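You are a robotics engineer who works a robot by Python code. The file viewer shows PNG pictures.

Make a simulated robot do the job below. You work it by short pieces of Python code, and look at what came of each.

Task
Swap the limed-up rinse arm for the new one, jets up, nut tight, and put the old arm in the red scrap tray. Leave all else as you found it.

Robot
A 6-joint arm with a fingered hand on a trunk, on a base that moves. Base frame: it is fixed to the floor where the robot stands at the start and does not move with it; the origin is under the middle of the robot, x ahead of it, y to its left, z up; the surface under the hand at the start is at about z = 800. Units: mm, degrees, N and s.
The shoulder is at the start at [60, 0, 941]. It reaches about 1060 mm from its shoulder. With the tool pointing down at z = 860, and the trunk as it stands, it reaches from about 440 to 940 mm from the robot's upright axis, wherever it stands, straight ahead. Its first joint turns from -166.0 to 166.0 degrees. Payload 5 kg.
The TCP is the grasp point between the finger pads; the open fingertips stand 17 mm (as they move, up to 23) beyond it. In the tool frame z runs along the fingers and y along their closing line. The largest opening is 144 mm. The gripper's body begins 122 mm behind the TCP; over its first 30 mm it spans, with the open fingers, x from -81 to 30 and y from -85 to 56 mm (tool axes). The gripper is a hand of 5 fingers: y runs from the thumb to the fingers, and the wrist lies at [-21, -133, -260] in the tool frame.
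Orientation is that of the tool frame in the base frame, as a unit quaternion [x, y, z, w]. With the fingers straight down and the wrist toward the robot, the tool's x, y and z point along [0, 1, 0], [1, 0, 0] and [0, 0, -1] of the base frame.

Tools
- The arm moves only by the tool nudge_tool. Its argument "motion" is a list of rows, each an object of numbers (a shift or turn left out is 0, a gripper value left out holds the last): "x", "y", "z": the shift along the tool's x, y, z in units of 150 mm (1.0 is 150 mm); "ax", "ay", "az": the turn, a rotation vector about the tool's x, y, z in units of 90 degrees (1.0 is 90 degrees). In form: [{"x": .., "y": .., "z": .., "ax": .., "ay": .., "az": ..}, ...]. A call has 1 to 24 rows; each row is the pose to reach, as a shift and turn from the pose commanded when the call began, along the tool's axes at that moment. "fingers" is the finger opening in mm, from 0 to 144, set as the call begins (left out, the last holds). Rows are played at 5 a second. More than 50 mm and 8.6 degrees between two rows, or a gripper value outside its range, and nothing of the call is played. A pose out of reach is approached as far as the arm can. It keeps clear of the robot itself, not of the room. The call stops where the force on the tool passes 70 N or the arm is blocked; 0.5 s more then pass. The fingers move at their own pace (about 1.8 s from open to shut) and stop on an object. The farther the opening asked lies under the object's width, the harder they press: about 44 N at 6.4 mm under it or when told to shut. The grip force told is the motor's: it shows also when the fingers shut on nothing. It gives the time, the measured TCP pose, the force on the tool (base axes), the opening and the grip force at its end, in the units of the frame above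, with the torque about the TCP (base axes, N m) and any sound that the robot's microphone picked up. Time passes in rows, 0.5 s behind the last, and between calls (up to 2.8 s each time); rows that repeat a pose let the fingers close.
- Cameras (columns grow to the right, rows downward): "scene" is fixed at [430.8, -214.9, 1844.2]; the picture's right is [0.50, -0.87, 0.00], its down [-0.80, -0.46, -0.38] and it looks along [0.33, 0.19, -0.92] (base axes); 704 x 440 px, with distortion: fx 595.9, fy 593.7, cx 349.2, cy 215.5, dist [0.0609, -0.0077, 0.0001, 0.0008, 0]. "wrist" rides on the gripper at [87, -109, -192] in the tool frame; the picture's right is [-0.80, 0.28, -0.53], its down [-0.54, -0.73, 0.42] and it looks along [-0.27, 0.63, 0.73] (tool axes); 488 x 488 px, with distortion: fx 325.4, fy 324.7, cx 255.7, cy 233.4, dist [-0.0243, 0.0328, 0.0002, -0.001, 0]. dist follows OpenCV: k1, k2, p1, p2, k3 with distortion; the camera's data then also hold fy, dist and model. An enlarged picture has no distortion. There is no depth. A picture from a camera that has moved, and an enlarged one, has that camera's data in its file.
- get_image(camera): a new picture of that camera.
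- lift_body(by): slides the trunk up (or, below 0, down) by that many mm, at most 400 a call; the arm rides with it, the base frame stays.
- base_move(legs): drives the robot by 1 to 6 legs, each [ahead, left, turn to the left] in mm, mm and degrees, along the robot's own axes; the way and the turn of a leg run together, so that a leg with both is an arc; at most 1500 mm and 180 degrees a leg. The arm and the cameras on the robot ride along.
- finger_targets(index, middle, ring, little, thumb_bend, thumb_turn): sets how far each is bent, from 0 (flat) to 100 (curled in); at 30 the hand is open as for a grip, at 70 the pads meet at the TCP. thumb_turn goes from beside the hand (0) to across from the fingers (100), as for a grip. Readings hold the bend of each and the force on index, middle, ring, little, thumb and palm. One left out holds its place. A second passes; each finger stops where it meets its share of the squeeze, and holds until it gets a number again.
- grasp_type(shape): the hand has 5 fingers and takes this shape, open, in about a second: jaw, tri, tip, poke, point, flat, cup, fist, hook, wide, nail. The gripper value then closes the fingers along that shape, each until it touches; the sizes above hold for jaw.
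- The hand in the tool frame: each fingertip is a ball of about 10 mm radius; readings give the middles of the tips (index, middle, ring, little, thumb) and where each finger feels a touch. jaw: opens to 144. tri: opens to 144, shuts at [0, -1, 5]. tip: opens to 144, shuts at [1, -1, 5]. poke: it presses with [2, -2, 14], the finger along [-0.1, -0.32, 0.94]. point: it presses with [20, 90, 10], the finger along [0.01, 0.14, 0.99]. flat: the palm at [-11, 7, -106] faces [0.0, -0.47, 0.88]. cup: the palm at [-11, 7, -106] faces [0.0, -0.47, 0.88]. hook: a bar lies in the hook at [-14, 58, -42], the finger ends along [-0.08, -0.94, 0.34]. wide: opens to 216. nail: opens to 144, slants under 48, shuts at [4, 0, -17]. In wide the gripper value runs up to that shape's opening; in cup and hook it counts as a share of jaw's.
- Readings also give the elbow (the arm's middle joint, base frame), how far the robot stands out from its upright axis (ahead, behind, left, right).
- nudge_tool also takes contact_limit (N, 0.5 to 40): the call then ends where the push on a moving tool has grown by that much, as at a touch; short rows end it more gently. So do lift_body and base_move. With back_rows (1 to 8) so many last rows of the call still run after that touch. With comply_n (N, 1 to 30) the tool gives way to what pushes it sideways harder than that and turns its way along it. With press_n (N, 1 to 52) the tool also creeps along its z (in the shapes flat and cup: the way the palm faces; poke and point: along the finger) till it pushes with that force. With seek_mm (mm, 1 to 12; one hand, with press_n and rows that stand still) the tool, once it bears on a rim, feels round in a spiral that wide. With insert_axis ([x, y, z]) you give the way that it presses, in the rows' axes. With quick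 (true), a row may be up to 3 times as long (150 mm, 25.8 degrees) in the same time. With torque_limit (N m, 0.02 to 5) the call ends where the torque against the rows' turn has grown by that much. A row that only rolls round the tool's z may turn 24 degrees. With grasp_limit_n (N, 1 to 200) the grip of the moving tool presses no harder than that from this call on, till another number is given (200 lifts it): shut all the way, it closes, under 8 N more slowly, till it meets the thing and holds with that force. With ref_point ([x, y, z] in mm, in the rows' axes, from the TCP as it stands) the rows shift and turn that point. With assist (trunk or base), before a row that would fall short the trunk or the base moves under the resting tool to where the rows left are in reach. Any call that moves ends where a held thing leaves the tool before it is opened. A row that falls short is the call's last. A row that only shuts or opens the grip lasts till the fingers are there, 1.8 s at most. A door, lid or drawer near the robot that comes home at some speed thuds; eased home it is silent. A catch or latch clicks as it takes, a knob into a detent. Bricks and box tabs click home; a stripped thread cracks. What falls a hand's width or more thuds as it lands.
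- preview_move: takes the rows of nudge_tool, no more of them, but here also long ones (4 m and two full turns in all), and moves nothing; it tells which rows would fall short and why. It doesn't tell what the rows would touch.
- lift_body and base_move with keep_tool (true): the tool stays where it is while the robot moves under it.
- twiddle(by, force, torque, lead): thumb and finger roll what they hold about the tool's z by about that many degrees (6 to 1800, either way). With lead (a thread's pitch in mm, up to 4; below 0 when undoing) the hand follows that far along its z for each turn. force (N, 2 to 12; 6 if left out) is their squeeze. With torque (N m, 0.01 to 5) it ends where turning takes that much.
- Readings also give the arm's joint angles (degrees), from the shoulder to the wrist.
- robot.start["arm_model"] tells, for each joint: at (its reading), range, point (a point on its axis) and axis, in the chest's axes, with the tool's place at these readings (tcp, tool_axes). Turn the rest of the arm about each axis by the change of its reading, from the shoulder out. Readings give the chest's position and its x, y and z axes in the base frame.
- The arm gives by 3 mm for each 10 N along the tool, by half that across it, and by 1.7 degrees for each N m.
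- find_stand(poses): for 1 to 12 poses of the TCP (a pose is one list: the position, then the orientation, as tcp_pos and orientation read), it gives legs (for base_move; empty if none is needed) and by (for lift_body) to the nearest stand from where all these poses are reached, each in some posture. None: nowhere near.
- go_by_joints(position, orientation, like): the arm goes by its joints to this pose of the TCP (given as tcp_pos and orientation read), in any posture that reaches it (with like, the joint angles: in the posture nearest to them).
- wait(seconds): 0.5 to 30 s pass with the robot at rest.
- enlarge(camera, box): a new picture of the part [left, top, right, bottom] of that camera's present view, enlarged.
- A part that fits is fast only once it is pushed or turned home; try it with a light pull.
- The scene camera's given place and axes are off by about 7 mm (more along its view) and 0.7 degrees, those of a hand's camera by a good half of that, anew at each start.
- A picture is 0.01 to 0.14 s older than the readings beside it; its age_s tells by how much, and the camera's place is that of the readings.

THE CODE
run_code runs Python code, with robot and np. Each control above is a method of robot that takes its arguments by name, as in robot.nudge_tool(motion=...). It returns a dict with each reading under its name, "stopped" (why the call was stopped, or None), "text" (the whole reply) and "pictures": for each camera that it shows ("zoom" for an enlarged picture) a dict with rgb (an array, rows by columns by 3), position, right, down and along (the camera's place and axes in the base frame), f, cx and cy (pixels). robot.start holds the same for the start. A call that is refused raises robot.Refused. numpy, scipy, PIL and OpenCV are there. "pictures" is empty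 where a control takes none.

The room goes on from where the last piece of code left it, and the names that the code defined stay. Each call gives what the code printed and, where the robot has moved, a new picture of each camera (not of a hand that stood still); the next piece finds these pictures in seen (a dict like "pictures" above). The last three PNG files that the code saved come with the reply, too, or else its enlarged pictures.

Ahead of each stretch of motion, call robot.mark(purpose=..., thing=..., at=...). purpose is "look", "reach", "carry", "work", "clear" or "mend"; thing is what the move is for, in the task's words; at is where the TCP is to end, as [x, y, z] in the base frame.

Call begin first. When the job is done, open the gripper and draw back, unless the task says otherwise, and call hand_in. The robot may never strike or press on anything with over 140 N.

Request:
begin()

```text
The code runs in /workdir/runs/start0.
clock: 0.0
tcp_pos: [530.8, -21.7, 1002.2]
orientation: [0.707, 0.707, -0.001, 0.0]
ft_force: [0.6, -0.1, -0.3]
ft_torque: [-0.01, 0.04, -0.01]
grip_width: 143.4
grasp_force: 0.0
shape: jaw
bend: [30.0, 30.0, 30.0, 30.0, 30.0, 97.0]
finger forces: [0.0, 0.0, 0.1, 0.0, 0.0, 0.0]
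fingertips: [[9.0, 81.4, 4.6], [-15.6, 81.6, 5.7], [-38.5, 83.3, 0.6], [-61.6, 79.5, -25.5], [0.0, -83.1, 3.8]]
joint angles: [7.4, -17.9, 0.0, 117.3, -7.1, 51.3, -24.0]
elbow: [-10.3, 12.3, 1290.5]
trunk travel left (down, up): [-350.0, 240.0]
robot x, y, heading: [-0.4, -1.9, 0.2]
stands out: [638.0, 319.0, 319.0, 319.0]
chest position: [1.1, 0.1, 940.2]
chest axes: [[1.0, 0.0, -0.0004], [0.0, 1.0, -0.0003], [0.0004, 0.0003, 1.0]]
at 0 s; pictures: scene, wrist
```

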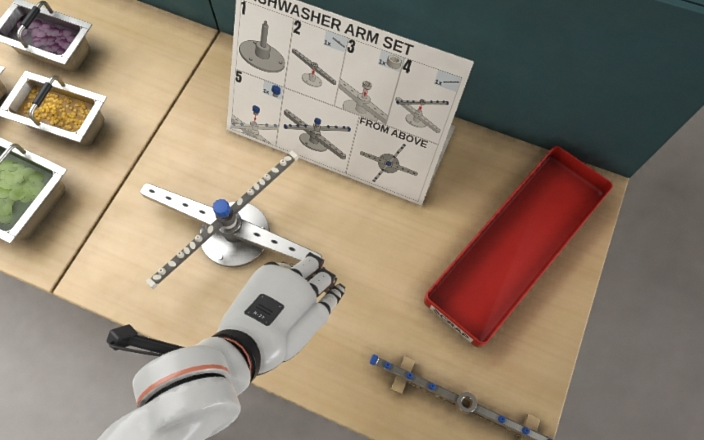

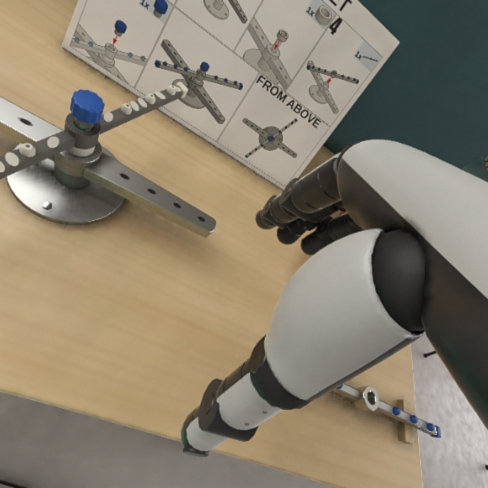

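```python
from PIL import Image
import numpy as np, cv2
print(robot.start.keys())
for k,v in robot.start['pictures'].items():
    print(k,{kk:(vv if kk!='rgb' else vv.shape) for kk,vv in v.items()})
print(robot.start['arm_model'])
def zoom(cam,box,name):
    r=robot.enlarge(camera=cam,box=box)
    p=r['pictures']['zoom']
    Image.fromarray(p['rgb']).save(name)
    print(name,p['rgb'].shape,{kk:vv for kk,vv in p.items() if kk!='rgb'})
    return p
z1=zoom('scene',[220,0,480,210],'z1.png')
z2=zoom('scene',[130,140,330,300],'z2.png')
z3=zoom('scene',[360,330,560,440],'z3.png')
```

```text
dict_keys(['stopped', 'text', 'clock', 'tcp_pos', 'orientation', 'ft_force', 'ft_torque', 'grip_width', 'grasp_force', 'shape', 'bend', 'finger forces', 'fingertips', 'joint angles', 'elbow', 'trunk travel left (down, up)', 'robot x, y, heading', 'stands out', 'chest position', 'chest axes', 'pictures', 'arm_model'])
scene {'position': array([ 430.8, -214.9, 1844.2]), 'right': array([ 0.4951, -0.8688,  0.    ]), 'down': array([-0.8029, -0.4576, -0.3819]), 'along': array([ 0.3318,  0.1891, -0.9242]), 'f': 595.9, 'cx': 349.2, 'cy': 215.5, 'fy': 593.7, 'dist': array([ 0.0609, -0.0077,  0.0001,  0.0008,  0.    ]), 'model': 'radial', 'age_s': 0.096, 'rgb': (440, 704, 3)}
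wrist {'position': array([ 420.7,   65.1, 1191. ]), 'right': array([ 0.2852, -0.7959,  0.534 ]), 'down': array([-0.726 , -0.5432, -0.4218]), 'along': array([ 0.6257, -0.2674, -0.7328]), 'f': 325.4, 'cx': 255.7, 'cy': 233.4, 'fy': 324.7, 'dist': array([-0.0243,  0.0328,  0.0002, -0.001 ,  0.    ]), 'model': 'radial', 'age_s': 0.043, 'rgb': (488, 488, 3)}
{'at': [7.38, -17.94, 0.0, 117.34, -7.12, 51.27, -24.0], 'range': [[-164.0, 164.0], [-84.0, 118.0], [0.0, 0.0], [2.0, 147.0], [-164.0, 164.0], [-164.0, 164.0], [-172.0, 172.0]], 'point': [[59.7, -0.3, -171.4], [59.7, -0.3, 0.3], [27.2, 3.8, 101.2], [-11.6, 8.8, 348.8], [123.2, -8.7, 366.0], [396.2, -44.0, 320.5], [438.3, -44.0, 264.6]], 'axis': [[0.0004, 0.0003, -1.0], [0.1285, 0.9917, 0.0004], [0.0, 0.0, 0.0], [0.1285, 0.9917, 0.0004], [0.9784, -0.1267, -0.1631], [0.5824, 0.7911, -0.1871], [0.6021, 0.0001, -0.7984]], 'slides': [False, False, False, False, False, False, False], 'tcp': [529.6, -22.7, 60.4], 'tool_axes': [[0.0001, 1.0, 0.0003], [1.0, -0.0001, 0.0003], [0.0003, 0.0003, -1.0]]}
z1.png (442, 704, 3) {'position': array([ 430.8, -214.9, 1844.2]), 'right': array([ 0.4951, -0.8688,  0.    ]), 'down': array([-0.8029, -0.4576, -0.3819]), 'along': array([ 0.3318,  0.1891, -0.9242]), 'f': 1258.2, 'cx': 350.4, 'cy': 453.1, 'age_s': 0.096}
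z2.png (442, 704, 3) {'position': array([ 430.8, -214.9, 1844.2]), 'right': array([ 0.4951, -0.8688,  0.    ]), 'down': array([-0.8029, -0.4576, -0.3819]), 'along': array([ 0.3318,  0.1891, -0.9242]), 'f': 1641.1, 'cx': 678.1, 'cy': 208.3, 'age_s': 0.096}
z3.png (442, 704, 3) {'position': array([ 430.8, -214.9, 1844.2]), 'right': array([ 0.4951, -0.8688,  0.    ]), 'down': array([-0.8029, -0.4576, -0.3819]), 'along': array([ 0.3318,  0.1891, -0.9242]), 'f': 2118.5, 'cx': -37.9, 'cy': -360.4, 'age_s': 0.096}
at 0 s; pictures: z1.png, z2.png, z3.png
```

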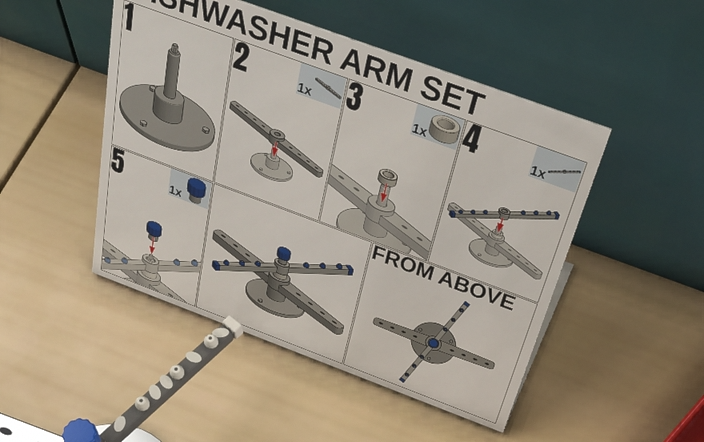

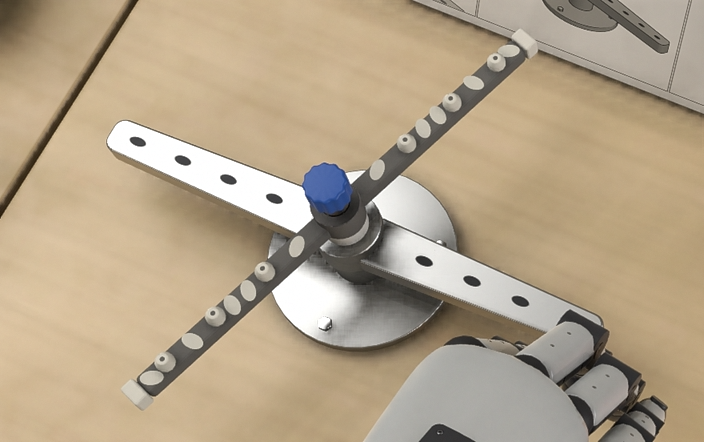

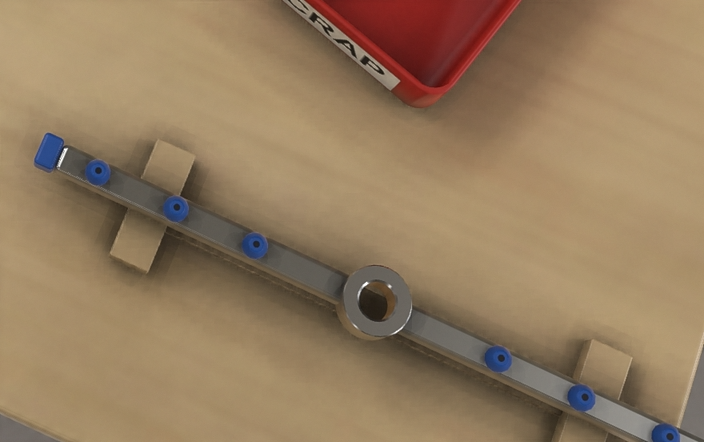

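```python
z4=zoom('scene',[222,5,352,145],'z4.png')
z5=zoom('scene',[320,25,470,205],'z5.png')
z6=zoom('wrist',[20,70,160,230],'z6.png')
```

```text
z4.png (442, 704, 3) {'position': array([ 430.8, -214.9, 1844.2]), 'right': array([ 0.4951, -0.8688,  0.    ]), 'down': array([-0.8029, -0.4576, -0.3819]), 'along': array([ 0.3318,  0.1891, -0.9242]), 'f': 1890.7, 'cx': 548.7, 'cy': 665.3, 'age_s': 0.096}
z5.png (442, 704, 3) {'position': array([ 430.8, -214.9, 1844.2]), 'right': array([ 0.4951, -0.8688,  0.    ]), 'down': array([-0.8029, -0.4576, -0.3819]), 'along': array([ 0.3318,  0.1891, -0.9242]), 'f': 1466.2, 'cx': 239.6, 'cy': 467.4, 'age_s': 0.096}
z6.png (488, 488, 3) {'position': array([ 420.7,   65.1, 1191. ]), 'right': array([ 0.2852, -0.7959,  0.534 ]), 'down': array([-0.726 , -0.5432, -0.4218]), 'along': array([ 0.6257, -0.2674, -0.7328]), 'f': 986.0, 'cx': 746.8, 'cy': 498.2, 'age_s': 0.043}
at 0 s; pictures: z4.png, z5.png, z6.png
```

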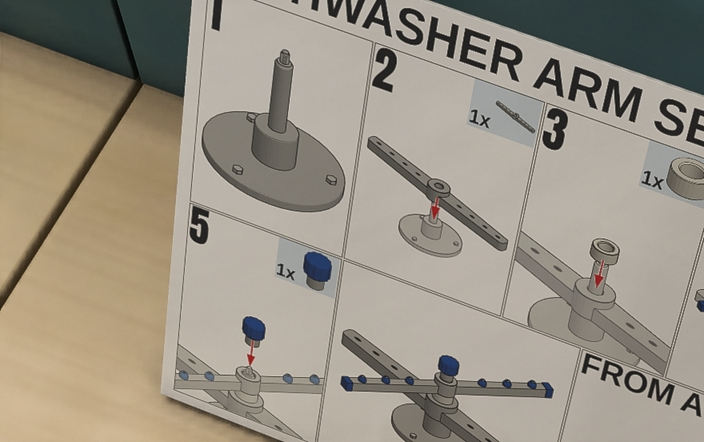

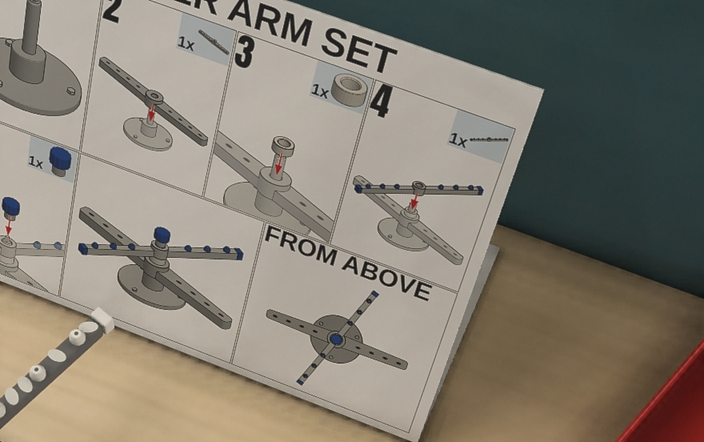

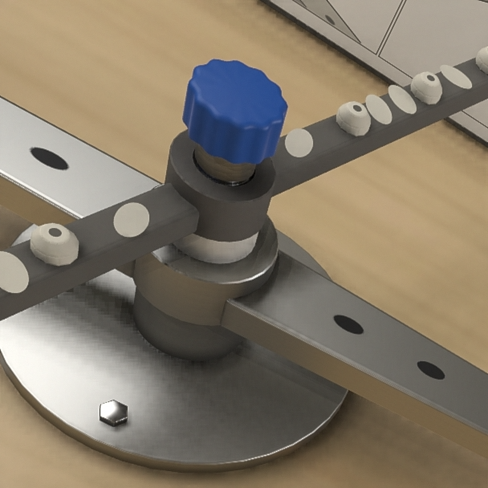

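```python
z7=zoom('scene',[185,185,285,265],'z7.png')
z8=zoom('wrist',[60,0,400,200],'z8.png')
z9=zoom('wrist',[320,350,460,460],'z9.png')
```

```text
z7.png (442, 704, 3) {'position': array([ 430.8, -214.9, 1844.2]), 'right': array([ 0.4951, -0.8688,  0.    ]), 'down': array([-0.8029, -0.4576, -0.3819]), 'along': array([ 0.3318,  0.1891, -0.9242]), 'f': 3282.2, 'cx': 978.9, 'cy': 168.2, 'age_s': 0.096}
z8.png (488, 488, 3) {'position': array([ 420.7,   65.1, 1191. ]), 'right': array([ 0.2852, -0.7959,  0.534 ]), 'down': array([-0.726 , -0.5432, -0.4218]), 'along': array([ 0.6257, -0.2674, -0.7328]), 'f': 465.0, 'cx': 280.3, 'cy': 367.0, 'age_s': 0.043}
z9.png (488, 488, 3) {'position': array([ 420.7,   65.1, 1191. ]), 'right': array([ 0.2852, -0.7959,  0.534 ]), 'down': array([-0.726 , -0.5432, -0.4218]), 'along': array([ 0.6257, -0.2674, -0.7328]), 'f': 1126.7, 'cx': -223.6, 'cy': -353.7, 'age_s': 0.043}
at 0 s; pictures: z7.png, z8.png, z9.png
```

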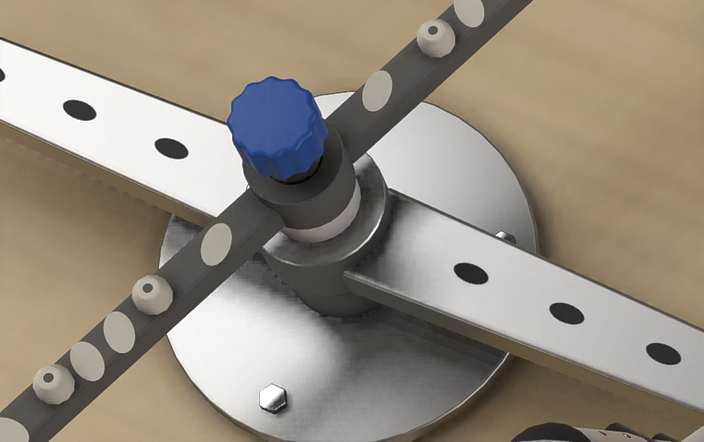

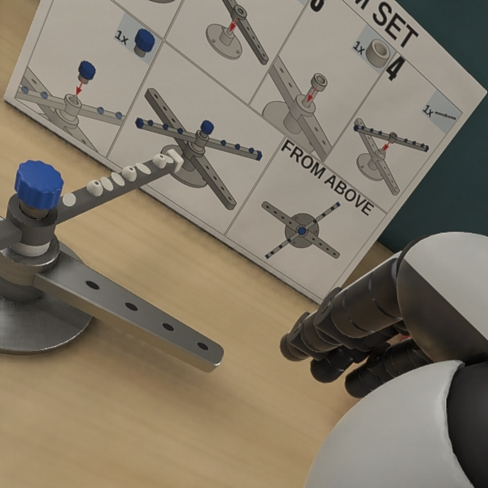

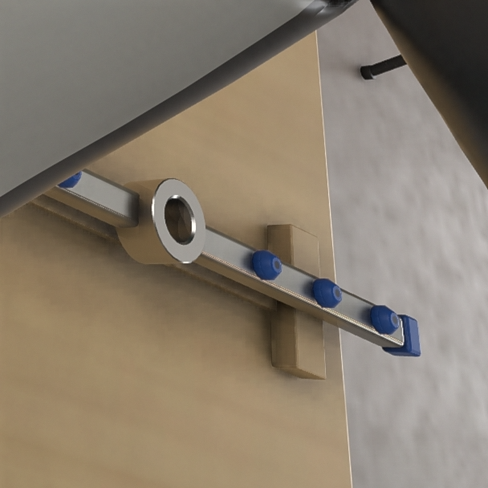

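```python
from scipy.spatial.transform import Rotation as Rot
def ray(p,u,v):
    if 'dist' in p and p.get('dist') is not None:
        K=np.array([[p['f'],0,p['cx']],[0,p.get('fy',p['f']),p['cy']],[0,0,1]])
        xy=cv2.undistortPoints(np.array([[[u,v]]],float),K,np.array(p['dist']))[0,0]
    else:
        xy=np.array([(u-p['cx'])/p['f'],(v-p['cy'])/p.get('fy',p['f'])])
    d=np.array(p['right'])*xy[0]+np.array(p['down'])*xy[1]+np.array(p['along'])
    return np.array(p['position'],float),d/np.linalg.norm(d)
def tri(*obs):
    A=np.zeros((3,3));b=np.zeros(3);rs=[]
    for p,u,v in obs:
        o,d=ray(p,u,v);M=np.eye(3)-np.outer(d,d);A+=M;b+=M@o;rs.append((o,d))
    x=np.linalg.solve(A,b)
    return x.round(1),[round(float(np.linalg.norm(np.cross(x-o,d))),1) for o,d in rs]
def onz(p,u,v,z):
    o,d=ray(p,u,v);return (o+d*(z-o[2])/d[2]).round(1)
def proj(p,X):
    X=np.array(X,float)-np.array(p['position'])
    x,y,z=X@p['right'],X@p['down'],X@p['along']
    x/=z;y/=z
    if 'dist' in p and p.get('dist') is not None:
        k1,k2,p1,p2,k3=p['dist'];r2=x*x+y*y;s=1+k1*r2+k2*r2*r2+k3*r2**3
        x,y=x*s+2*p1*x*y+p2*(r2+2*x*x),y*s+p1*(r2+2*y*y)+2*p2*x*y
    return np.array([p['f']*x+p['cx'],p.get('fy',p['f'])*y+p['cy']])
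S0=robot.start['pictures']['scene'];W0=robot.start['pictures']['wrist']
print('nut top',tri((z7,273,117),(z6,238,93)))
print('bolt',tri((z7,273,397),(z6,114,410)))
print('hole1',tri((z7,471,273),(z6,349,324)))
print('hole2',tri((z7,567,313),(z6,431,370)))
print('hole-1',tri((z7,171,148),(z6,49,158)))
print('jet near',tri((z7,147,288),(z6,55,232)))
print('jet far',tri((z7,433,30),(z6,357,108)))
print('spot near',tri((z7,216,243),(z6,131,219)))
print('spot far',tri((z7,377,90),(z6,299,142)))
print('new hub',tri((z3,377,300),(z9,179,220)))
print('new jet1',tri((z3,501,358),(z9,274,264)))
print('new jet2',tri((z3,585,397),(z9,335,292)))
print('new jet3',tri((z3,669,435),(z9,393,318)))
print('block corner',tri((z3,591,340),(z9,289,225)))
for n in [(424,298),(483,347),(612,184),(557,146)]: print('tray',onz(S0,*n,840))
```

```text
nut top (array([670.5, 177.2, 920.4]), [6.2, 6.2])
bolt (array([623. , 177.7, 773.2]), [4.9, 4.9])
hole1 (array([680.1, 122.6, 833.2]), [4.0, 4.0])
hole2 (array([684.1,  86.9, 832.5]), [3.1, 3.1])
hole-1 (array([664.5, 233.5, 840.8]), [6.2, 6.2])
jet near (array([612.4, 194.1, 882.8]), [6.2, 6.2])
jet far (array([729.8, 161.8, 888.7]), [5.1, 5.1])
spot near (array([637.6, 187.1, 874.3]), [5.8, 5.8])
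spot far (array([706. , 169.6, 879.1]), [5.2, 5.2])
new hub (array([ 600.4, -337.5,  822.4]), [5.3, 5.3])
new jet1 (array([ 605.1, -397.6,  822.9]), [5.6, 5.6])
new jet2 (array([ 608.1, -437.4,  824.1]), [5.9, 5.9])
new jet3 (array([ 611.2, -476.4,  825.7]), [6.2, 6.2])
block corner (array([ 637.1, -434.8,  801.7]), [5.5, 5.5])
tray [ 721.1 -197.5  840. ]
tray [ 695.3 -319.9  840. ]
tray [1085.6 -398.5  840. ]
tray [1111.2 -281.2  840. ]
at 0 s; pictures: none, as the robot has not moved
```

```python
zt=zoom('scene',[410,135,630,360],'zt.png')
zt2=zoom('scene',[410,270,520,360],'zt2.png')
zh=zoom('scene',[240,230,370,340],'zh.png')
for z in (780,800):
    print(z,[onz(S0,*n,z) for n in [(0,266),(55,291),(255,383),(370,435),(627,177),(560,420)]])
    print(z,[onz(W0,*n,z) for n in [(0,390),(180,434),(380,482),(420,470),(412,340)]])
def Q(yaw,tilt=None):
    t=np.radians(yaw)
    R=np.array([[-np.sin(t),np.cos(t),0],[np.cos(t),np.sin(t),0],[0,0,-1]]).T
    return R
def quat(R): return Rot.from_matrix(R).as_quat().round(5).tolist()
print(quat(Q(0)))
for yaw in (78,-102):
    ps=[[670,177,905]+quat(Q(yaw-3)),[670,177,980]+quat(Q(yaw-3)),[903,-300,820]+quat(Q(yaw)),[903,-300,950]+quat(Q(yaw)),[600,-337,815]+quat(Q(4.5))]
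    print(yaw,robot.find_stand(poses=ps)['text'])
    print(yaw,robot.find_stand(poses=ps[:2]+ps[4:])['text'])
```

```text
zt.png (442, 704, 3) {'position': array([ 430.8, -214.9, 1844.2]), 'right': array([ 0.4951, -0.8688,  0.    ]), 'down': array([-0.8029, -0.4576, -0.3819]), 'along': array([ 0.3318,  0.1891, -0.9242]), 'f': 1169.2, 'cx': 20.9, 'cy': 158.1, 'age_s': 0.096}
zt2.png (442, 704, 3) {'position': array([ 430.8, -214.9, 1844.2]), 'right': array([ 0.4951, -0.8688,  0.    ]), 'down': array([-0.8029, -0.4576, -0.3819]), 'along': array([ 0.3318,  0.1891, -0.9242]), 'f': 2921.8, 'cx': -212.5, 'cy': -266.6, 'age_s': 0.096}
zh.png (442, 704, 3) {'position': array([ 430.8, -214.9, 1844.2]), 'right': array([ 0.4951, -0.8688,  0.    ]), 'down': array([-0.8029, -0.4576, -0.3819]), 'along': array([ 0.3318,  0.1891, -0.9242]), 'f': 2390.4, 'cx': 528.9, 'cy': -58.4, 'age_s': 0.096}
780 [array([408.4, 509.6, 780. ]), array([419.9, 392.5, 780. ]), array([460.5, -11.2, 780. ]), array([ 485.3, -223.6,  780. ]), array([1153.3, -429.1,  780. ]), array([ 664.8, -486.5,  780. ])]
780 [array([437.2,  93.6, 780. ]), array([460.8, -88.7, 780. ]), array([ 507., -412.,  780.]), array([ 549.4, -503.5,  780. ]), array([ 771.5, -491.4,  780. ])]
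800 [array([408.8, 496. , 800. ]), array([420.1, 381.1, 800. ]), array([460. , -15.1, 800. ]), array([ 484.3, -223.4,  800. ]), array([1139.7, -425.1,  800. ]), array([ 660.4, -481.4,  800. ])]
800 [array([436.4,  92.2, 800. ]), array([458.8, -81.2, 800. ]), array([ 502.8, -388.8,  800. ]), array([ 543.2, -475.8,  800. ]), array([ 754.4, -464.3,  800. ])]
[0.70711, 0.70711, 0.0, 0.0]
78 legs: [[300.0, -75.0, 0.0]]
by: 200.0
78 legs: [[75.0, 0.0, 0.0]]
by: 0.0
-102 legs: [[300.0, 0.0, 0.0]]
by: 200.0
-102 legs: [[150.0, 75.0, 0.0]]
by: 0.0
at 0 s; pictures: scene, wrist, zt.png, zt2.png, zh.png
```

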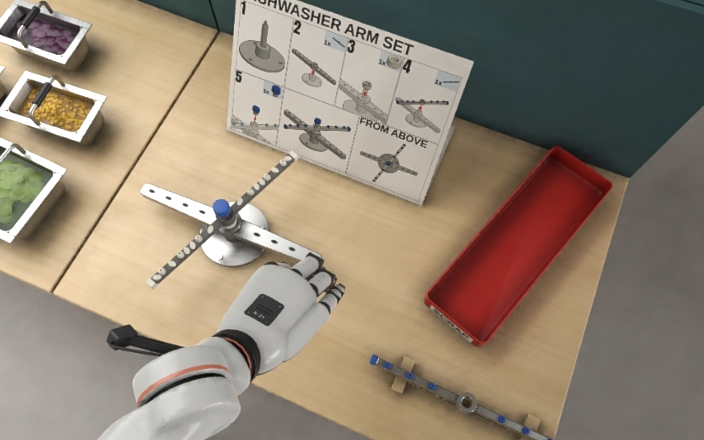

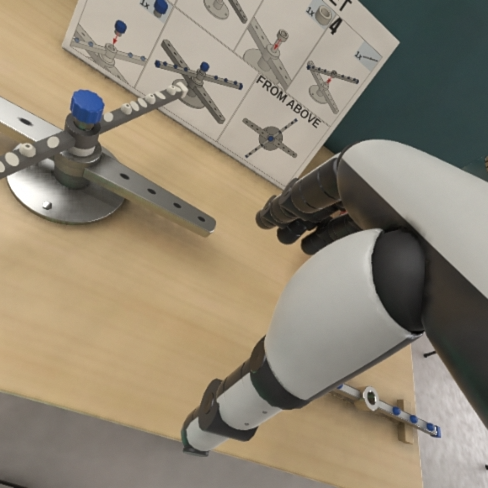

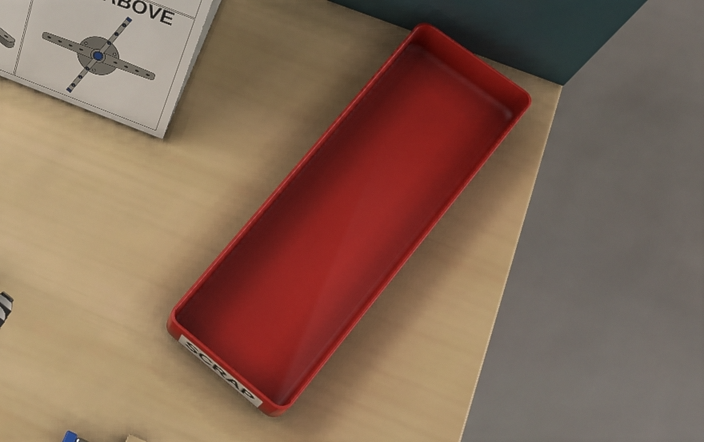

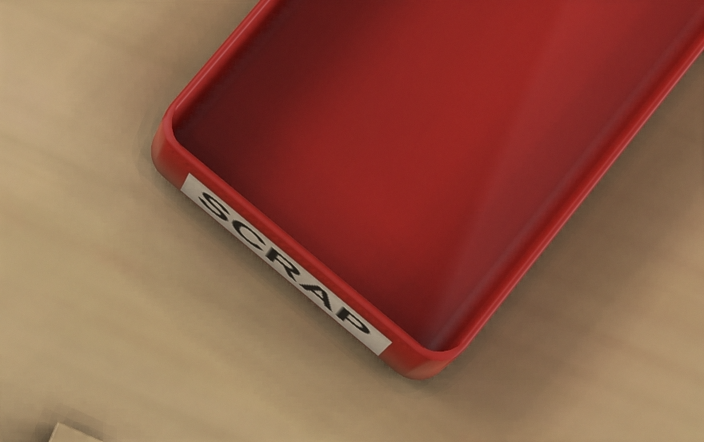

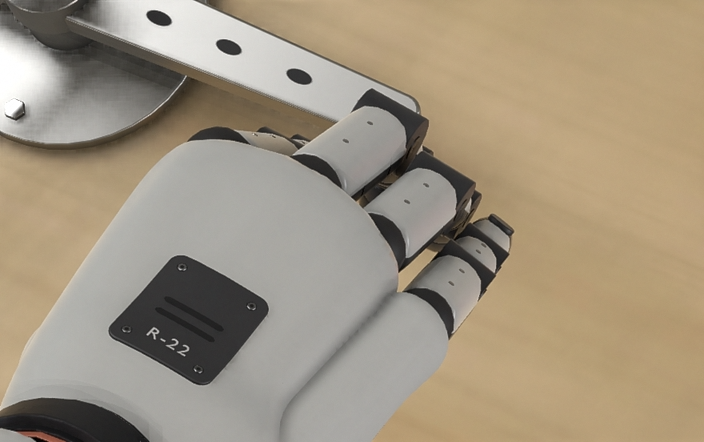

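```python
from scipy.optimize import least_squares
AM=robot.start['arm_model']
idx=[0,1,3,4,5,6]
q0=np.array(AM['at'])[idx];PT=np.array(AM['point'])[idx];AX=np.array(AM['axis'])[idx];RG=np.array(AM['range'])[idx]
AX=AX/np.linalg.norm(AX,axis=1)[:,None]
def fk(q):
    R=np.eye(3);t=np.zeros(3);pts=[]
    for i in range(6):
        pts.append(R@PT[i]+t)
        Ri=Rot.from_rotvec(AX[i]*np.radians(q[i]-q0[i])).as_matrix()
        ti=PT[i]-Ri@PT[i]
        t=R@ti+t;R=R@Ri
    return R@np.array(AM['tcp'])+t,R@np.array(AM['tool_axes']).T,np.array(pts)
def ik(p,R,base=(0,0,0),zc=940.2,qs=None):
    Rb=Rot.from_euler('z',base[2],degrees=True).as_matrix()
    pc=Rb.T@(np.array(p,float)-np.array([base[0],base[1],zc]));Rc=Rb.T@R
    def f(q):
        a,b,_=fk(q);return np.r_[a-pc,200*Rot.from_matrix(b.T@Rc).as_rotvec()]
    s=least_squares(f,q0 if qs is None else np.clip(qs,RG[:,0]+.01,RG[:,1]-.01),bounds=(RG[:,0],RG[:,1]))
    return s.x.round(1),round(float(np.linalg.norm(s.fun)),1)
def QL(yaw,ly=0,lx=0):
    return Q(yaw)@Rot.from_euler('y',ly,degrees=True).as_matrix()@Rot.from_euler('x',lx,degrees=True).as_matrix()
print(QL(75,-20).round(2))
for base in [(0,0,0),(100,0,0),(110,-100,0),(120,-150,0)]:
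  for zc in (940,1050):
    print(base,zc)
    for nm,p,R in [('nut0',[670,177,905],Q(15)),('nut45',[670,177,905],Q(45)),('hub',[670,177,875],Q(75)),('hub up',[670,177,950],Q(75)),('tray',[880,-295,815],Q(76)),('tray-20',[880,-295,815],QL(76,-20)),('tray-30',[880,-295,815],QL(76,-30)),('new',[600,-337,815],Q(4.5))]:
        print('   ',nm,*ik(p,R,base,zc))
```

```text
[[-0.91  0.26  0.33]
 [ 0.24  0.97 -0.09]
 [-0.34  0.   -0.94]]
(0, 0, 0) 940
    nut0 [-14.1  11.1 100.5  -8.3  36.4 -10.9] 0.0
    nut45 [ -7.3  16.3  93.8  18.6  51.1 -69.4] 0.0
    hub [  -4.1   27.6   82.    18.9   74.3 -107.9] 0.0
    hub up [  -4.1   25.4   74.6   13.    83.6 -104.8] 0.0
    tray [  28.4   74.5   11.8    7.9   96.9 -132.6] 89.6
    tray-20 [  29.4   75.2   11.8   14.1   92.2 -141.6] 39.4
    tray-30 [  30.2   75.9   11.8   18.2   90.2 -147.3] 15.3
    new [ 42.   23.5  96.9  30.1  47.  -87.1] 0.0
(0, 0, 0) 1050
    nut0 [-14.1  18.1 107.8  -3.2  19.7  -7.4] 0.0
    nut45 [ -7.3  22.8 101.1  33.   38.1 -79.3] 0.0
    hub [  -4.1   34.    88.3   28.    62.7 -114.2] 0.0
    hub up [  -4.1   29.2   84.6   21.7   70.3 -109.6] 0.0
    tray [  28.1   81.9   11.8   10.1   90.7 -134.1] 83.7
    tray-20 [  29.2   83.    11.7 -112.8  -86.1   86. ] 34.3
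    tray-30 [  30.1   83.9   11.7 -109.4  -84.3   78.1] 11.0
    new [  42.    32.7  100.4   45.9   37.1 -100.6] 0.0
(100, 0, 0) 940
    nut0 [-17.5  -3.9 117.8 -11.8  33.8  -3.9] 0.0
    nut45 [ -9.    0.9 112.7  21.2  46.6 -69.1] 0.0
    hub [  -5.    12.   103.8   23.3   67.9 -109.7] 0.0
    hub up [  -5.     8.8   97.    16.6   77.3 -105.6] 0.0
    tray [  31.6   73.6   11.8   -2.4  116.3 -142. ] 41.3
    tray-20 [  33.3   62.    34.1   11.5   98.5 -151.5] 0.0
    tray-30 [  34.4   50.8   56.2   25.5   81.6 -160.9] 0.0
    new [ 50.   13.5 111.   33.9  49.2 -99.3] 0.0
(100, 0, 0) 1050
    nut0 [-17.5   4.6 125.6 -10.6  15.    4.9] 0.0
    nut45 [ -9.    8.9 120.2  40.2  32.6 -83.5] 0.0
    hub [  -5.    20.2  109.8   34.8   55.9 -118.7] 0.0
    hub up [  -5.    14.2  106.2   26.7   63.8 -112.2] 0.0
    tray [  31.4   81.5   11.8    0.6  109.  -142.5] 34.7
    tray-20 [  33.3   66.6   41.2   17.9   87.3 -154.9] 0.0
    tray-30 [  34.4   57.9   59.5 -107.   -73.4   54. ] 0.0
    new [  50.    24.1  114.5   51.4   39.3 -115.2] 0.0
(110, -100, 0) 940
    nut0 [-30.5   1.1 112.4 -27.3  36.8  18.4] 0.0
    nut45 [-21.8   3.6 109.7  14.3  40.2 -50.1] 0.0
    hub [-16.4  13.3 102.1  25.1  60.  -97.4] 0.0
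    hub up [-16.4  10.2  95.2  17.7  69.3 -92.8] 0.0
    tray [  25.3   73.6   11.7   -5.1  121.9 -138.7] 9.3
    tray-20 [  26.7   46.1   62.    20.6   81.5 -148.2] 0.0
    tray-30 [  27.5   39.3   75.8   33.4   69.1 -159. ] 0.0
    new [ 41.9   2.  125.2  37.9  41.2 -93.3] 0.0
(110, -100, 0) 1050
    nut0 [-30.5   9.1 120.  -37.5  20.3  38.5] 0.0
    nut45 [-21.7  11.3 117.1  33.8  25.  -63.3] 0.0
    hub [ -16.4   21.4  108.1   38.2   48.3 -107.9] 0.0
    hub up [ -16.4   15.5  104.5   28.9   55.9 -100.2] 0.0
    tray [  25.2   81.8   11.8   -1.4  114.1 -138.9] 2.7
    tray-20 [  26.7   53.1   65.9   27.6   72.  -153.5] 0.0
    tray-30 [  27.5   47.6   78.4 -104.8  -61.6   45.8] 0.0
    new [  41.9   14.7  129.    64.3   31.5 -118.4] 0.0
(120, -150, 0) 940
    nut0 [-36.6   4.1 109.  -33.5  39.6  26.9] 0.0
    nut45 [-27.9   5.4 107.5   9.2  38.  -39.7] 0.0
    hub [-22.1  14.4 100.7  25.1  56.3 -90.9] 0.0
    hub up [-22.1  11.3  93.8  17.5  65.7 -86.1] 0.0
    tray [  22.1   62.2   32.7    0.6  110.8 -135.3] 0.0
    tray-20 [  23.2   40.4   71.7   24.3   75.1 -146.4] 0.0
    tray-30 [  23.8   34.3   83.9   37.2   63.6 -157.8] 0.0
    new [ 37.1  -4.  131.9  38.7  37.4 -88.5] 0.0
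(120, -150, 0) 1050
    nut0 [-36.6  11.8 116.5 -44.4  24.2  47.8] 0.0
    nut45 [-27.9  13.  114.9  26.9  22.2 -50.4] 0.0
    hub [ -22.1   22.3  106.7   39.1   44.6 -102. ] 0.0
    hub up [-22.1  16.5 103.1  29.2  52.2 -93.8] 0.0
    tray [  22.1   66.2   40.8    7.4   97.5 -136.3] 0.0
    tray-20 [  23.2   48.    75.2   32.1   66.  -152.8] 0.0
    tray-30 [  23.8   43.1   86.4 -102.8  -56.4   42.1] 0.0
    new [  37.1    9.8  135.9   71.9   27.8 -120.4] 0.0
at 0 s; pictures: none, as the robot has not moved
```

```python
print(onz(W0,427,354,0),onz(W0,486,467,0),onz(W0,0,478,0),onz(W0,25,487,0),onz(W0,0,478,300),onz(W0,25,487,300))
a=zoom('wrist',[0,368,240,488],'a.png')
b=zoom('wrist',[248,328,488,488],'b.png')
c=zoom('scene',[0,240,380,440],'c.png')
for base in [(120,-140,0),(120,-140,-5),(120,-160,0)]:
    print(base)
    for nm,p,R in [('nut30',[670,177,905],Q(30)),('nut45',[670,177,905],Q(45)),('nut75',[670,177,905],Q(75)),('hub',[670,177,875],Q(75)),('tray',[880,-295,815],Q(76)),('trayup',[880,-295,900],Q(76)),('tray-10',[880,-295,815],QL(76,-10)),('new',[600,-337,815],Q(4.5))]:
        print('   ',nm,*ik(p,R,base,940))
```

```text
[ 1412.3 -1683.4     0. ] [  978.1 -2133.2     0. ] [312.8  19.7   0. ] [310.3 -43.1   0. ] [340.   31.1 300. ] [338.1 -15.9 300. ]
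a.png (488, 488, 3) {'position': array([ 420.7,   65.1, 1191. ]), 'right': array([ 0.2852, -0.7959,  0.534 ]), 'down': array([-0.726 , -0.5432, -0.4218]), 'along': array([ 0.6257, -0.2674, -0.7328]), 'f': 663.9, 'cx': 519.6, 'cy': -36.1, 'age_s': 0.043}
b.png (488, 488, 3) {'position': array([ 420.7,   65.1, 1191. ]), 'right': array([ 0.2852, -0.7959,  0.534 ]), 'down': array([-0.726 , -0.5432, -0.4218]), 'along': array([ 0.6257, -0.2674, -0.7328]), 'f': 658.5, 'cx': 15.5, 'cy': -31.9, 'age_s': 0.043}
c.png (442, 704, 3) {'position': array([ 430.8, -214.9, 1844.2]), 'right': array([ 0.4951, -0.8688,  0.    ]), 'down': array([-0.8029, -0.4576, -0.3819]), 'along': array([ 0.3318,  0.1891, -0.9242]), 'f': 1122.2, 'cx': 645.9, 'cy': 16.7, 'age_s': 0.096}
(120, -140, 0)
    nut30 [-31.1   3.1 110.3 -10.1  34.5  -6.8] 0.0
    nut45 [-26.8   4.7 108.3  10.3  38.3 -41.6] 0.0
    nut75 [-21.   12.4  98.9  22.1  60.5 -90. ] 0.0
    hub [-21.   13.8 101.4  25.3  56.8 -92.2] 0.0
    tray [  22.8   64.    29.4   -0.6  113.2 -136.2] 0.0
    trayup [  22.9   67.1   11.7   -8.5  128.9 -136.8] 6.3
    tray-10 [  23.3   49.7   54.8   12.3   91.2 -139.6] 0.0
    new [ 38.3  -3.1 130.9  38.7  38.3 -89.9] 0.0
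(120, -140, -5)
    nut30 [-36.6   3.5 109.7 -10.8  34.6  -5.9] 0.0
    nut45 [-32.4   5.1 107.9   9.8  38.2 -40.7] 0.0
    nut75 [-26.5  12.7  98.5  22.   60.2 -89.4] 0.0
    hub [-26.5  14.2 101.   25.2  56.6 -91.5] 0.0
    tray [  17.4   63.1   31.    -0.   112.  -135.7] 0.0
    trayup [  17.5   67.1   11.7   -8.5  128.9 -136.5] 5.3
    tray-10 [  17.9   49.3   55.5   12.6   90.6 -139.3] 0.0
    new [ 32.6  -3.5 131.3  38.7  37.8 -89.1] 0.0
(120, -160, 0)
    nut30 [-33.2   4.7 108.4 -12.8  34.9  -3. ] 0.0
    nut45 [-29.    6.1 106.6   8.2  37.8 -37.8] 0.0
    nut75 [-23.1  13.5  97.4  21.8  59.4 -87.5] 0.0
    hub [-23.1  15.   99.9  25.   55.7 -89.6] 0.0
    tray [  21.3   60.6   35.5    1.7  108.8 -134.5] 0.0
    trayup [  21.4   67.1   11.7   -8.6  129.1 -135.6] 2.0
    tray-10 [  21.8   47.9   57.8   13.6   88.8 -138.3] 0.0
    new [ 35.8  -5.  132.8  38.7  36.5 -87. ] 0.0
at 0 s; pictures: a.png, b.png, c.png
```

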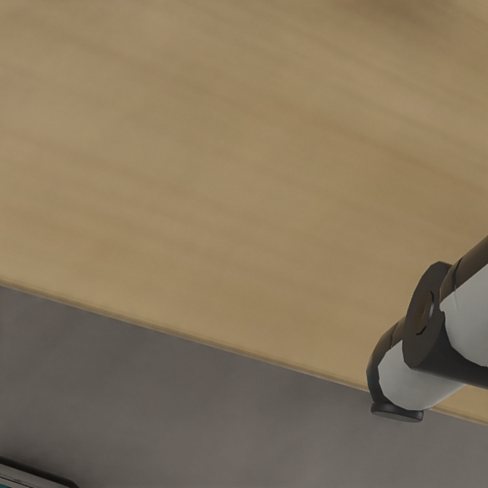

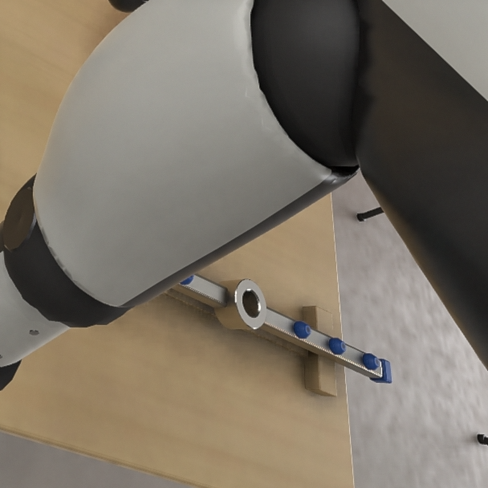

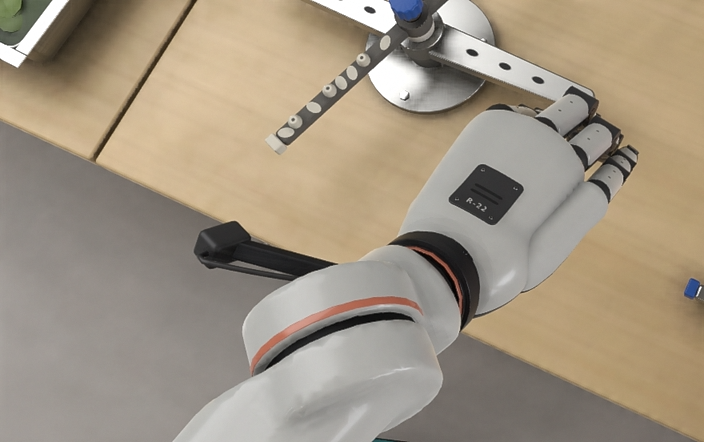

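```python
def show(r,keys=('stopped','clock','tcp_pos','orientation','ft_force','ft_torque','grip_width','grasp_force','shape','finger forces','fingertips','joint angles')):
    print(r['text'])
robot.mark(purpose='reach',thing='nut (stand that reaches the arm set and the scrap tray)',at=[650,-122,1002])
r=robot.base_move(legs=[[110,-166,6.5]])
last=r
show(r)
```

```text
clock: 1.6
tcp_pos: [649.3, -122.0, 1000.8]
orientation: [0.667, 0.745, -0.001, -0.001]
ft_force: [-0.4, 1.1, 0.0]
ft_torque: [-0.03, 0.0, -0.01]
grip_width: 143.4
grasp_force: 0.1
shape: jaw
bend: [30.0, 30.0, 30.0, 30.0, 30.0, 97.0]
finger forces: [0.1, 0.1, 0.1, 0.1, 0.1, 0.1]
fingertips: [[9.0, 81.4, 4.6], [-15.6, 81.6, 5.7], [-38.5, 83.3, 0.6], [-61.6, 79.5, -25.5], [0.0, -83.1, 3.8]]
joint angles: [7.3, -17.9, 0.0, 117.3, -7.2, 51.4, -23.9]
elbow: [107.1, -152.6, 1290.0]
trunk travel left (down, up): [-350.0, 240.0]
robot x, y, heading: [119.7, -160.4, 5.9]
stands out: [638.0, 319.0, 319.0, 319.0]
chest position: [119.4, -159.1, 941.1]
chest axes: [[0.9939, 0.1106, -0.0001], [-0.1106, 0.9939, -0.0007], [0.0001, 0.0007, 1.0]]
at 2 s; pictures: scene, wrist
```

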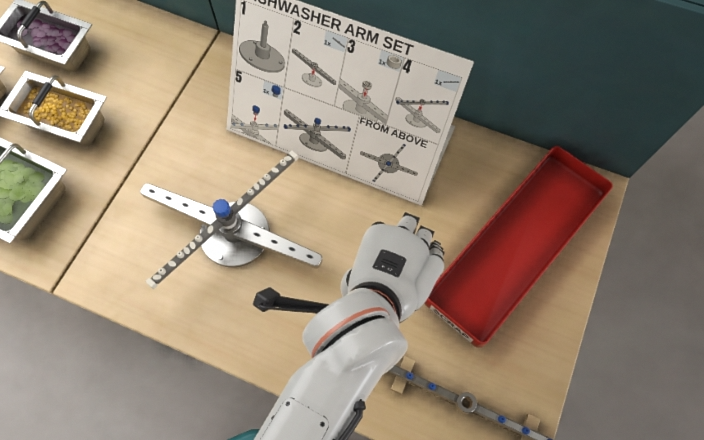

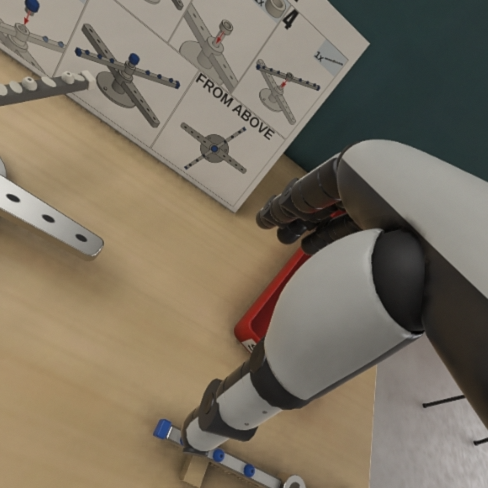

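```python
W1=seen['wrist'];S1=seen['scene'];r1=last
a1=zoom('wrist',[0,150,140,290],'a1.png')
b1=zoom('wrist',[140,318,310,488],'b1.png')
c1=zoom('wrist',[150,0,390,240],'c1.png')
```

```text
a1.png (488, 488, 3) {'position': array([ 531.3,  -46.4, 1191.2]), 'right': array([ 0.3708, -0.76  ,  0.5337]), 'down': array([-0.662 , -0.6194, -0.4221]), 'along': array([ 0.6513, -0.1968, -0.7328]), 'f': 1128.1, 'cx': 888.0, 'cy': 290.8, 'age_s': 0.047}
b1.png (488, 488, 3) {'position': array([ 531.3,  -46.4, 1191.2]), 'right': array([ 0.3708, -0.76  ,  0.5337]), 'down': array([-0.662 , -0.6194, -0.4221]), 'along': array([ 0.6513, -0.1968, -0.7328]), 'f': 930.4, 'cx': 331.6, 'cy': -242.9, 'age_s': 0.047}
c1.png (488, 488, 3) {'position': array([ 531.3,  -46.4, 1191.2]), 'right': array([ 0.3708, -0.76  ,  0.5337]), 'down': array([-0.662 , -0.6194, -0.4221]), 'along': array([ 0.6513, -0.1968, -0.7328]), 'f': 657.6, 'cx': 214.4, 'cy': 474.6, 'age_s': 0.047}
at 2 s; pictures: a1.png, b1.png, c1.png
```

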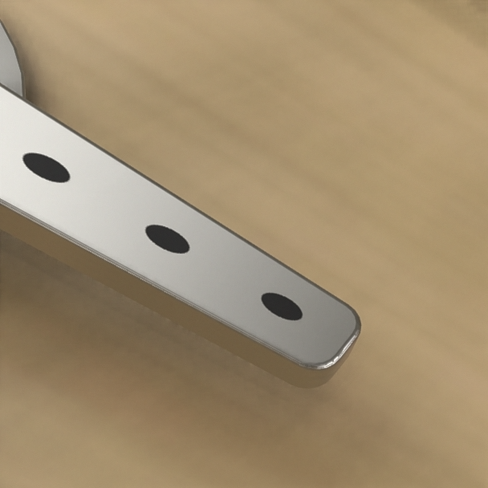

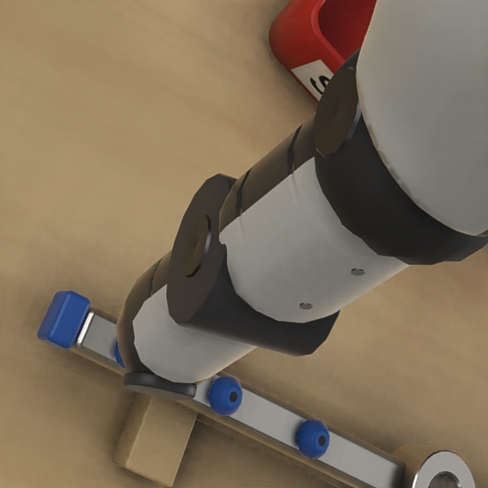

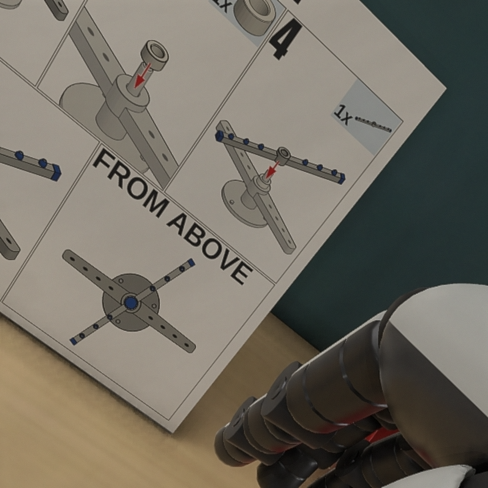

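```python
d1=zoom('scene',[130,170,340,300],'d1.png')
e1=zoom('scene',[330,100,480,215],'e1.png')
f1=zoom('wrist',[0,30,120,150],'f1.png')
```

```text
d1.png (442, 704, 3) {'position': array([ 430.8, -214.9, 1844.2]), 'right': array([ 0.4951, -0.8688,  0.    ]), 'down': array([-0.8029, -0.4576, -0.3819]), 'along': array([ 0.3318,  0.1891, -0.9242]), 'f': 2013.0, 'cx': 735.1, 'cy': 154.9, 'age_s': 0.066}
e1.png (442, 704, 3) {'position': array([ 430.8, -214.9, 1844.2]), 'right': array([ 0.4951, -0.8688,  0.    ]), 'down': array([-0.8029, -0.4576, -0.3819]), 'along': array([ 0.3318,  0.1891, -0.9242]), 'f': 2285.2, 'cx': 138.8, 'cy': 443.4, 'age_s': 0.066}
f1.png (488, 488, 3) {'position': array([ 531.3,  -46.4, 1191.2]), 'right': array([ 0.3708, -0.76  ,  0.5337]), 'down': array([-0.662 , -0.6194, -0.4221]), 'along': array([ 0.6513, -0.1968, -0.7328]), 'f': 1315.2, 'cx': 1034.7, 'cy': 826.0, 'age_s': 0.047}
at 2 s; pictures: d1.png, e1.png, f1.png
```

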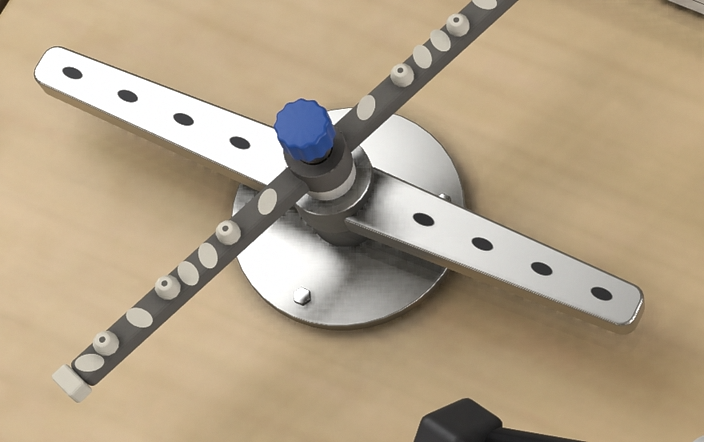

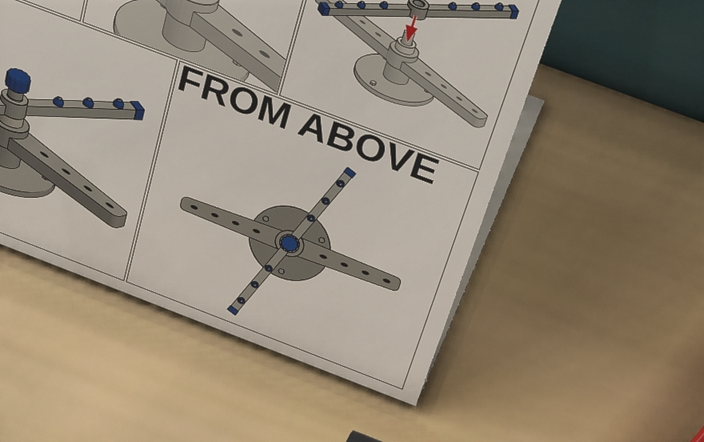

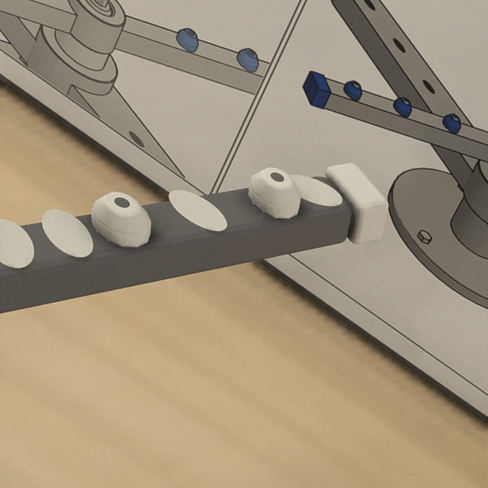

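```python
OBS=[]
def ob(name,*l):
    for p,u,v in l: OBS.append((name,p,u,v))
ob('nut',(z7,273,117),(z6,238,93))
ob('bolt',(z7,273,397),(z6,114,410))
ob('h1',(z7,471,273),(z6,349,324),(d1,423,219))
ob('h2',(z7,567,313),(z6,431,370),(a1,46,167),(d1,482,244))
ob('h3',(z7,663.5,353.5),(a1,167.5,239),(d1,542,269),(z8,168,327))
ob('h4',(a1,282,306),(d1,602,294),(z8,203,346))
ob('h-1',(z7,171,148),(z6,49,158))
ob('oj-1',(z7,147,288),(z6,55,232))
ob('oj1',(z7,433,30),(z6,357,108))
ob('oj2',(z2,450.5,99.5),(z6,430,78),(f1,122,202))
ob('oj3',(z2,495,59.5),(f1,277,177))
ob('os-1',(z7,216,243),(z6,131,219))
ob('os1',(z7,377,90),(z6,299,142))
ob('nhub',(z3,377,300),(z9,179,220))
ob('nj1',(z3,501,358),(z9,274,264))
ob('nj2',(z3,585,397),(z9,335,292))
ob('nj3',(z3,669,435),(z9,393,318))
ob('nj-1',(z3,256,244),(b1,322,441))
ob('nj-2',(z3,177,207),(b1,233,397))
ob('cardc',(e1,289.5,243.5),(c1,131,302.5),(z8,302,231))
ob('cardbr',(e1,416,405),(c1,173,433))
ob('cardtr',(z5,544,89),(c1,446,88),(z8,486,91))
ob('cardbl',(z4,161,393),(z8,5,101))
LEVEL=[['h1','h2','h3','h4','h-1'],['oj-1','oj1','oj2','oj3'],['os-1','os1'],['nj1','nj2','nj3','nj-1','nj-2'],['cardbr','cardbl']]
EXTRA=[]
def iss(p): return abs(p['position'][2]-1844.2)<1
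def key(p): return tuple(np.round(p['position'],1))+tuple(np.round(p['along'],3))
def corr(p,e,e2=None):
    Rc=np.array([p['right'],p['down'],p['along']]).T
    u,s,vt=np.linalg.svd(Rc);Rc=u@vt
    pos=np.array(p['position'])+Rc@e[:3];Rn=Rc@Rot.from_rotvec(np.radians(e[3:])).as_matrix()
    if e2 is not None:
        pos=pos+e2[:3];Rn=Rot.from_rotvec(np.radians(e2[3:])).as_matrix()@Rn
    q=dict(p);q['position']=pos;q['right'],q['down'],q['along']=Rn.T
    return q
def BA(verbose=True):
    global ES,EW,EP,PTS
    names=sorted({o[0] for o in OBS});keys=sorted({key(o[1]) for o in OBS if not iss(o[1])})
    X0=[tri(*[(p,u,v) for n,p,u,v in OBS if n==nm])[0] for nm in names]
    x0=np.r_[np.zeros(12+6*len(keys)),np.ravel(X0)]
    def unpack(x):
        return x[:6],x[6:12],{k:x[12+6*i:18+6*i] for i,k in enumerate(keys)},dict(zip(names,x[12+6*len(keys):].reshape(-1,3)))
    def f(x):
        es,ew,ep,P=unpack(x);res=[];cache={}
        for n,p,u,v in OBS:
            if id(p) not in cache: cache[id(p)]=corr(p,es) if iss(p) else corr(p,ew,ep[key(p)])
            sig=max(0.8,p['f']/(596 if iss(p) else 325)*0.3)
            res+=list((proj(cache[id(p)],P[n])-[u,v])/sig)
        res+=list(es/[4,4,7,.5,.5,.5])+list(ew/[2.5,2.5,3.5,.3,.3,.3])
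        for k in keys: res+=list(ep[k]/[.5,.5,.5,.08,.08,.08])
        for g in LEVEL:
            zs=np.array([P[n][2] for n in g]);res+=list((zs-zs.mean())/0.4)
        for fn in EXTRA: res+=list(np.atleast_1d(fn(P,es,ew)))
        return np.array(res)
    s=least_squares(f,x0,loss='soft_l1',f_scale=2)
    ES,EW,EP,PTS=unpack(s.x)
    C=np.linalg.inv(s.jac.T@s.jac);sd=np.sqrt(np.diag(C));SD=unpack(sd)[3]
    if verbose:
        print('cost',round(s.cost,1),'ES',ES.round(2),'EW',EW.round(2))
        for n in names: print(n,PTS[n].round(1),SD[n].round(1))
        rr=s.fun[:2*len(OBS)].reshape(-1,2)
        print('big',[(OBS[i][0],int(OBS[i][2]),rr[i].round(1).tolist()) for i in range(len(OBS)) if np.abs(rr[i]).max()>1.8])
def C(p): return corr(p,ES) if iss(p) else corr(p,EW,EP.get(key(p)))
BA()
```

```text
cost 12.1 ES [-8.96 -2.04 -7.   -0.18 -0.07  0.45] EW [ 1.36  1.05  4.02  0.19 -0.15 -0.1 ]
bolt [609.1 170.9 808.4] [3.6 2.9 5. ]
cardbl [841.9 313.5 801.3] [4.2 3.5 4.9]
cardbr [ 884.4 -104.2  801.3] [4.4 3.4 4.9]
cardc [906.2 -17.4 857.7] [4.2 3.2 4.6]
cardtr [1034.8  -89.1 1061.4] [4.4 3.3 4.1]
h-1 [656.1 231.3 855.1] [3.5 2.9 4.2]
h1 [667.3 121.3 855.1] [3.4 2.8 4.2]
h2 [670.6  86.9 855. ] [3.4 2.8 4.2]
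h3 [674.   52.5 855. ] [3.4 2.8 4.2]
h4 [677.5  18.2 855.1] [3.4 2.8 4.2]
nhub [ 594.2 -327.7  830.4] [3.8 3.8 4.3]
nj-1 [ 589.8 -268.2  829.6] [3.7 3.5 4.3]
nj-2 [ 586.7 -228.2  829.5] [3.7 3.4 4.3]
nj1 [ 599.3 -387.8  829.4] [4.  4.1 4.3]
nj2 [ 602.6 -427.9  829.4] [4.  4.3 4.3]
nj3 [ 606.  -467.4  829.5] [4.1 4.5 4.3]
nut [662.  176.6 932. ] [3.4 2.7 4. ]
oj-1 [603.  190.6 901.1] [3.2 2.7 4.1]
oj1 [719.8 161.4 901.1] [3.5 2.8 4.1]
oj2 [758.2 151.4 901.1] [3.5 2.8 4.1]
oj3 [796.6 141.4 901.2] [3.7 2.9 4.1]
os-1 [627.5 184.  892.4] [3.3 2.8 4.2]
os1 [696.2 168.7 892.5] [3.5 2.8 4.1]
big []
at 2 s; pictures: none, as the robot has not moved
```

```python
def overlay(p,circs,name,scale=2,pts=(),crop=None):
    q=C(p);im=cv2.resize(np.ascontiguousarray(p['rgb']),None,fx=scale,fy=scale,interpolation=cv2.INTER_CUBIC)
    cols=[(255,0,0),(0,255,0),(255,255,0),(0,255,255),(255,0,255),(255,128,0),(255,255,255)]
    for i,c in enumerate(circs):
        x,y,z,rad=c
        for t in np.linspace(0,2*np.pi,60,endpoint=False):
            u=(proj(q,[x+rad*np.cos(t),y+rad*np.sin(t),z])+.5)*scale-.5
            cv2.circle(im,(int(round(u[0])),int(round(u[1]))),1,cols[i%7],-1)
    for i,X in enumerate(pts):
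        u=(proj(q,X)+.5)*scale-.5;cv2.drawMarker(im,(int(round(u[0])),int(round(u[1]))),cols[i%7],cv2.MARKER_CROSS,14,1)
    if crop: im=im[crop[1]*scale:crop[3]*scale,crop[0]*scale:crop[2]*scale]
    Image.fromarray(im).save(name)
sx,sy=661.8,176.3
cs=[(sx,sy,932,15),(sx,sy,914,15),(sx,sy,899,16),(sx,sy,875,16),(sx,sy,862,14),(sx,sy,862,22),(sx,sy,805,65)]
overlay(z6,cs,'o1.png',2)
overlay(z7,cs,'o2.png',2,crop=(150,50,550,440))
```

```text
at 2 s; pictures: o1.png, o2.png
```

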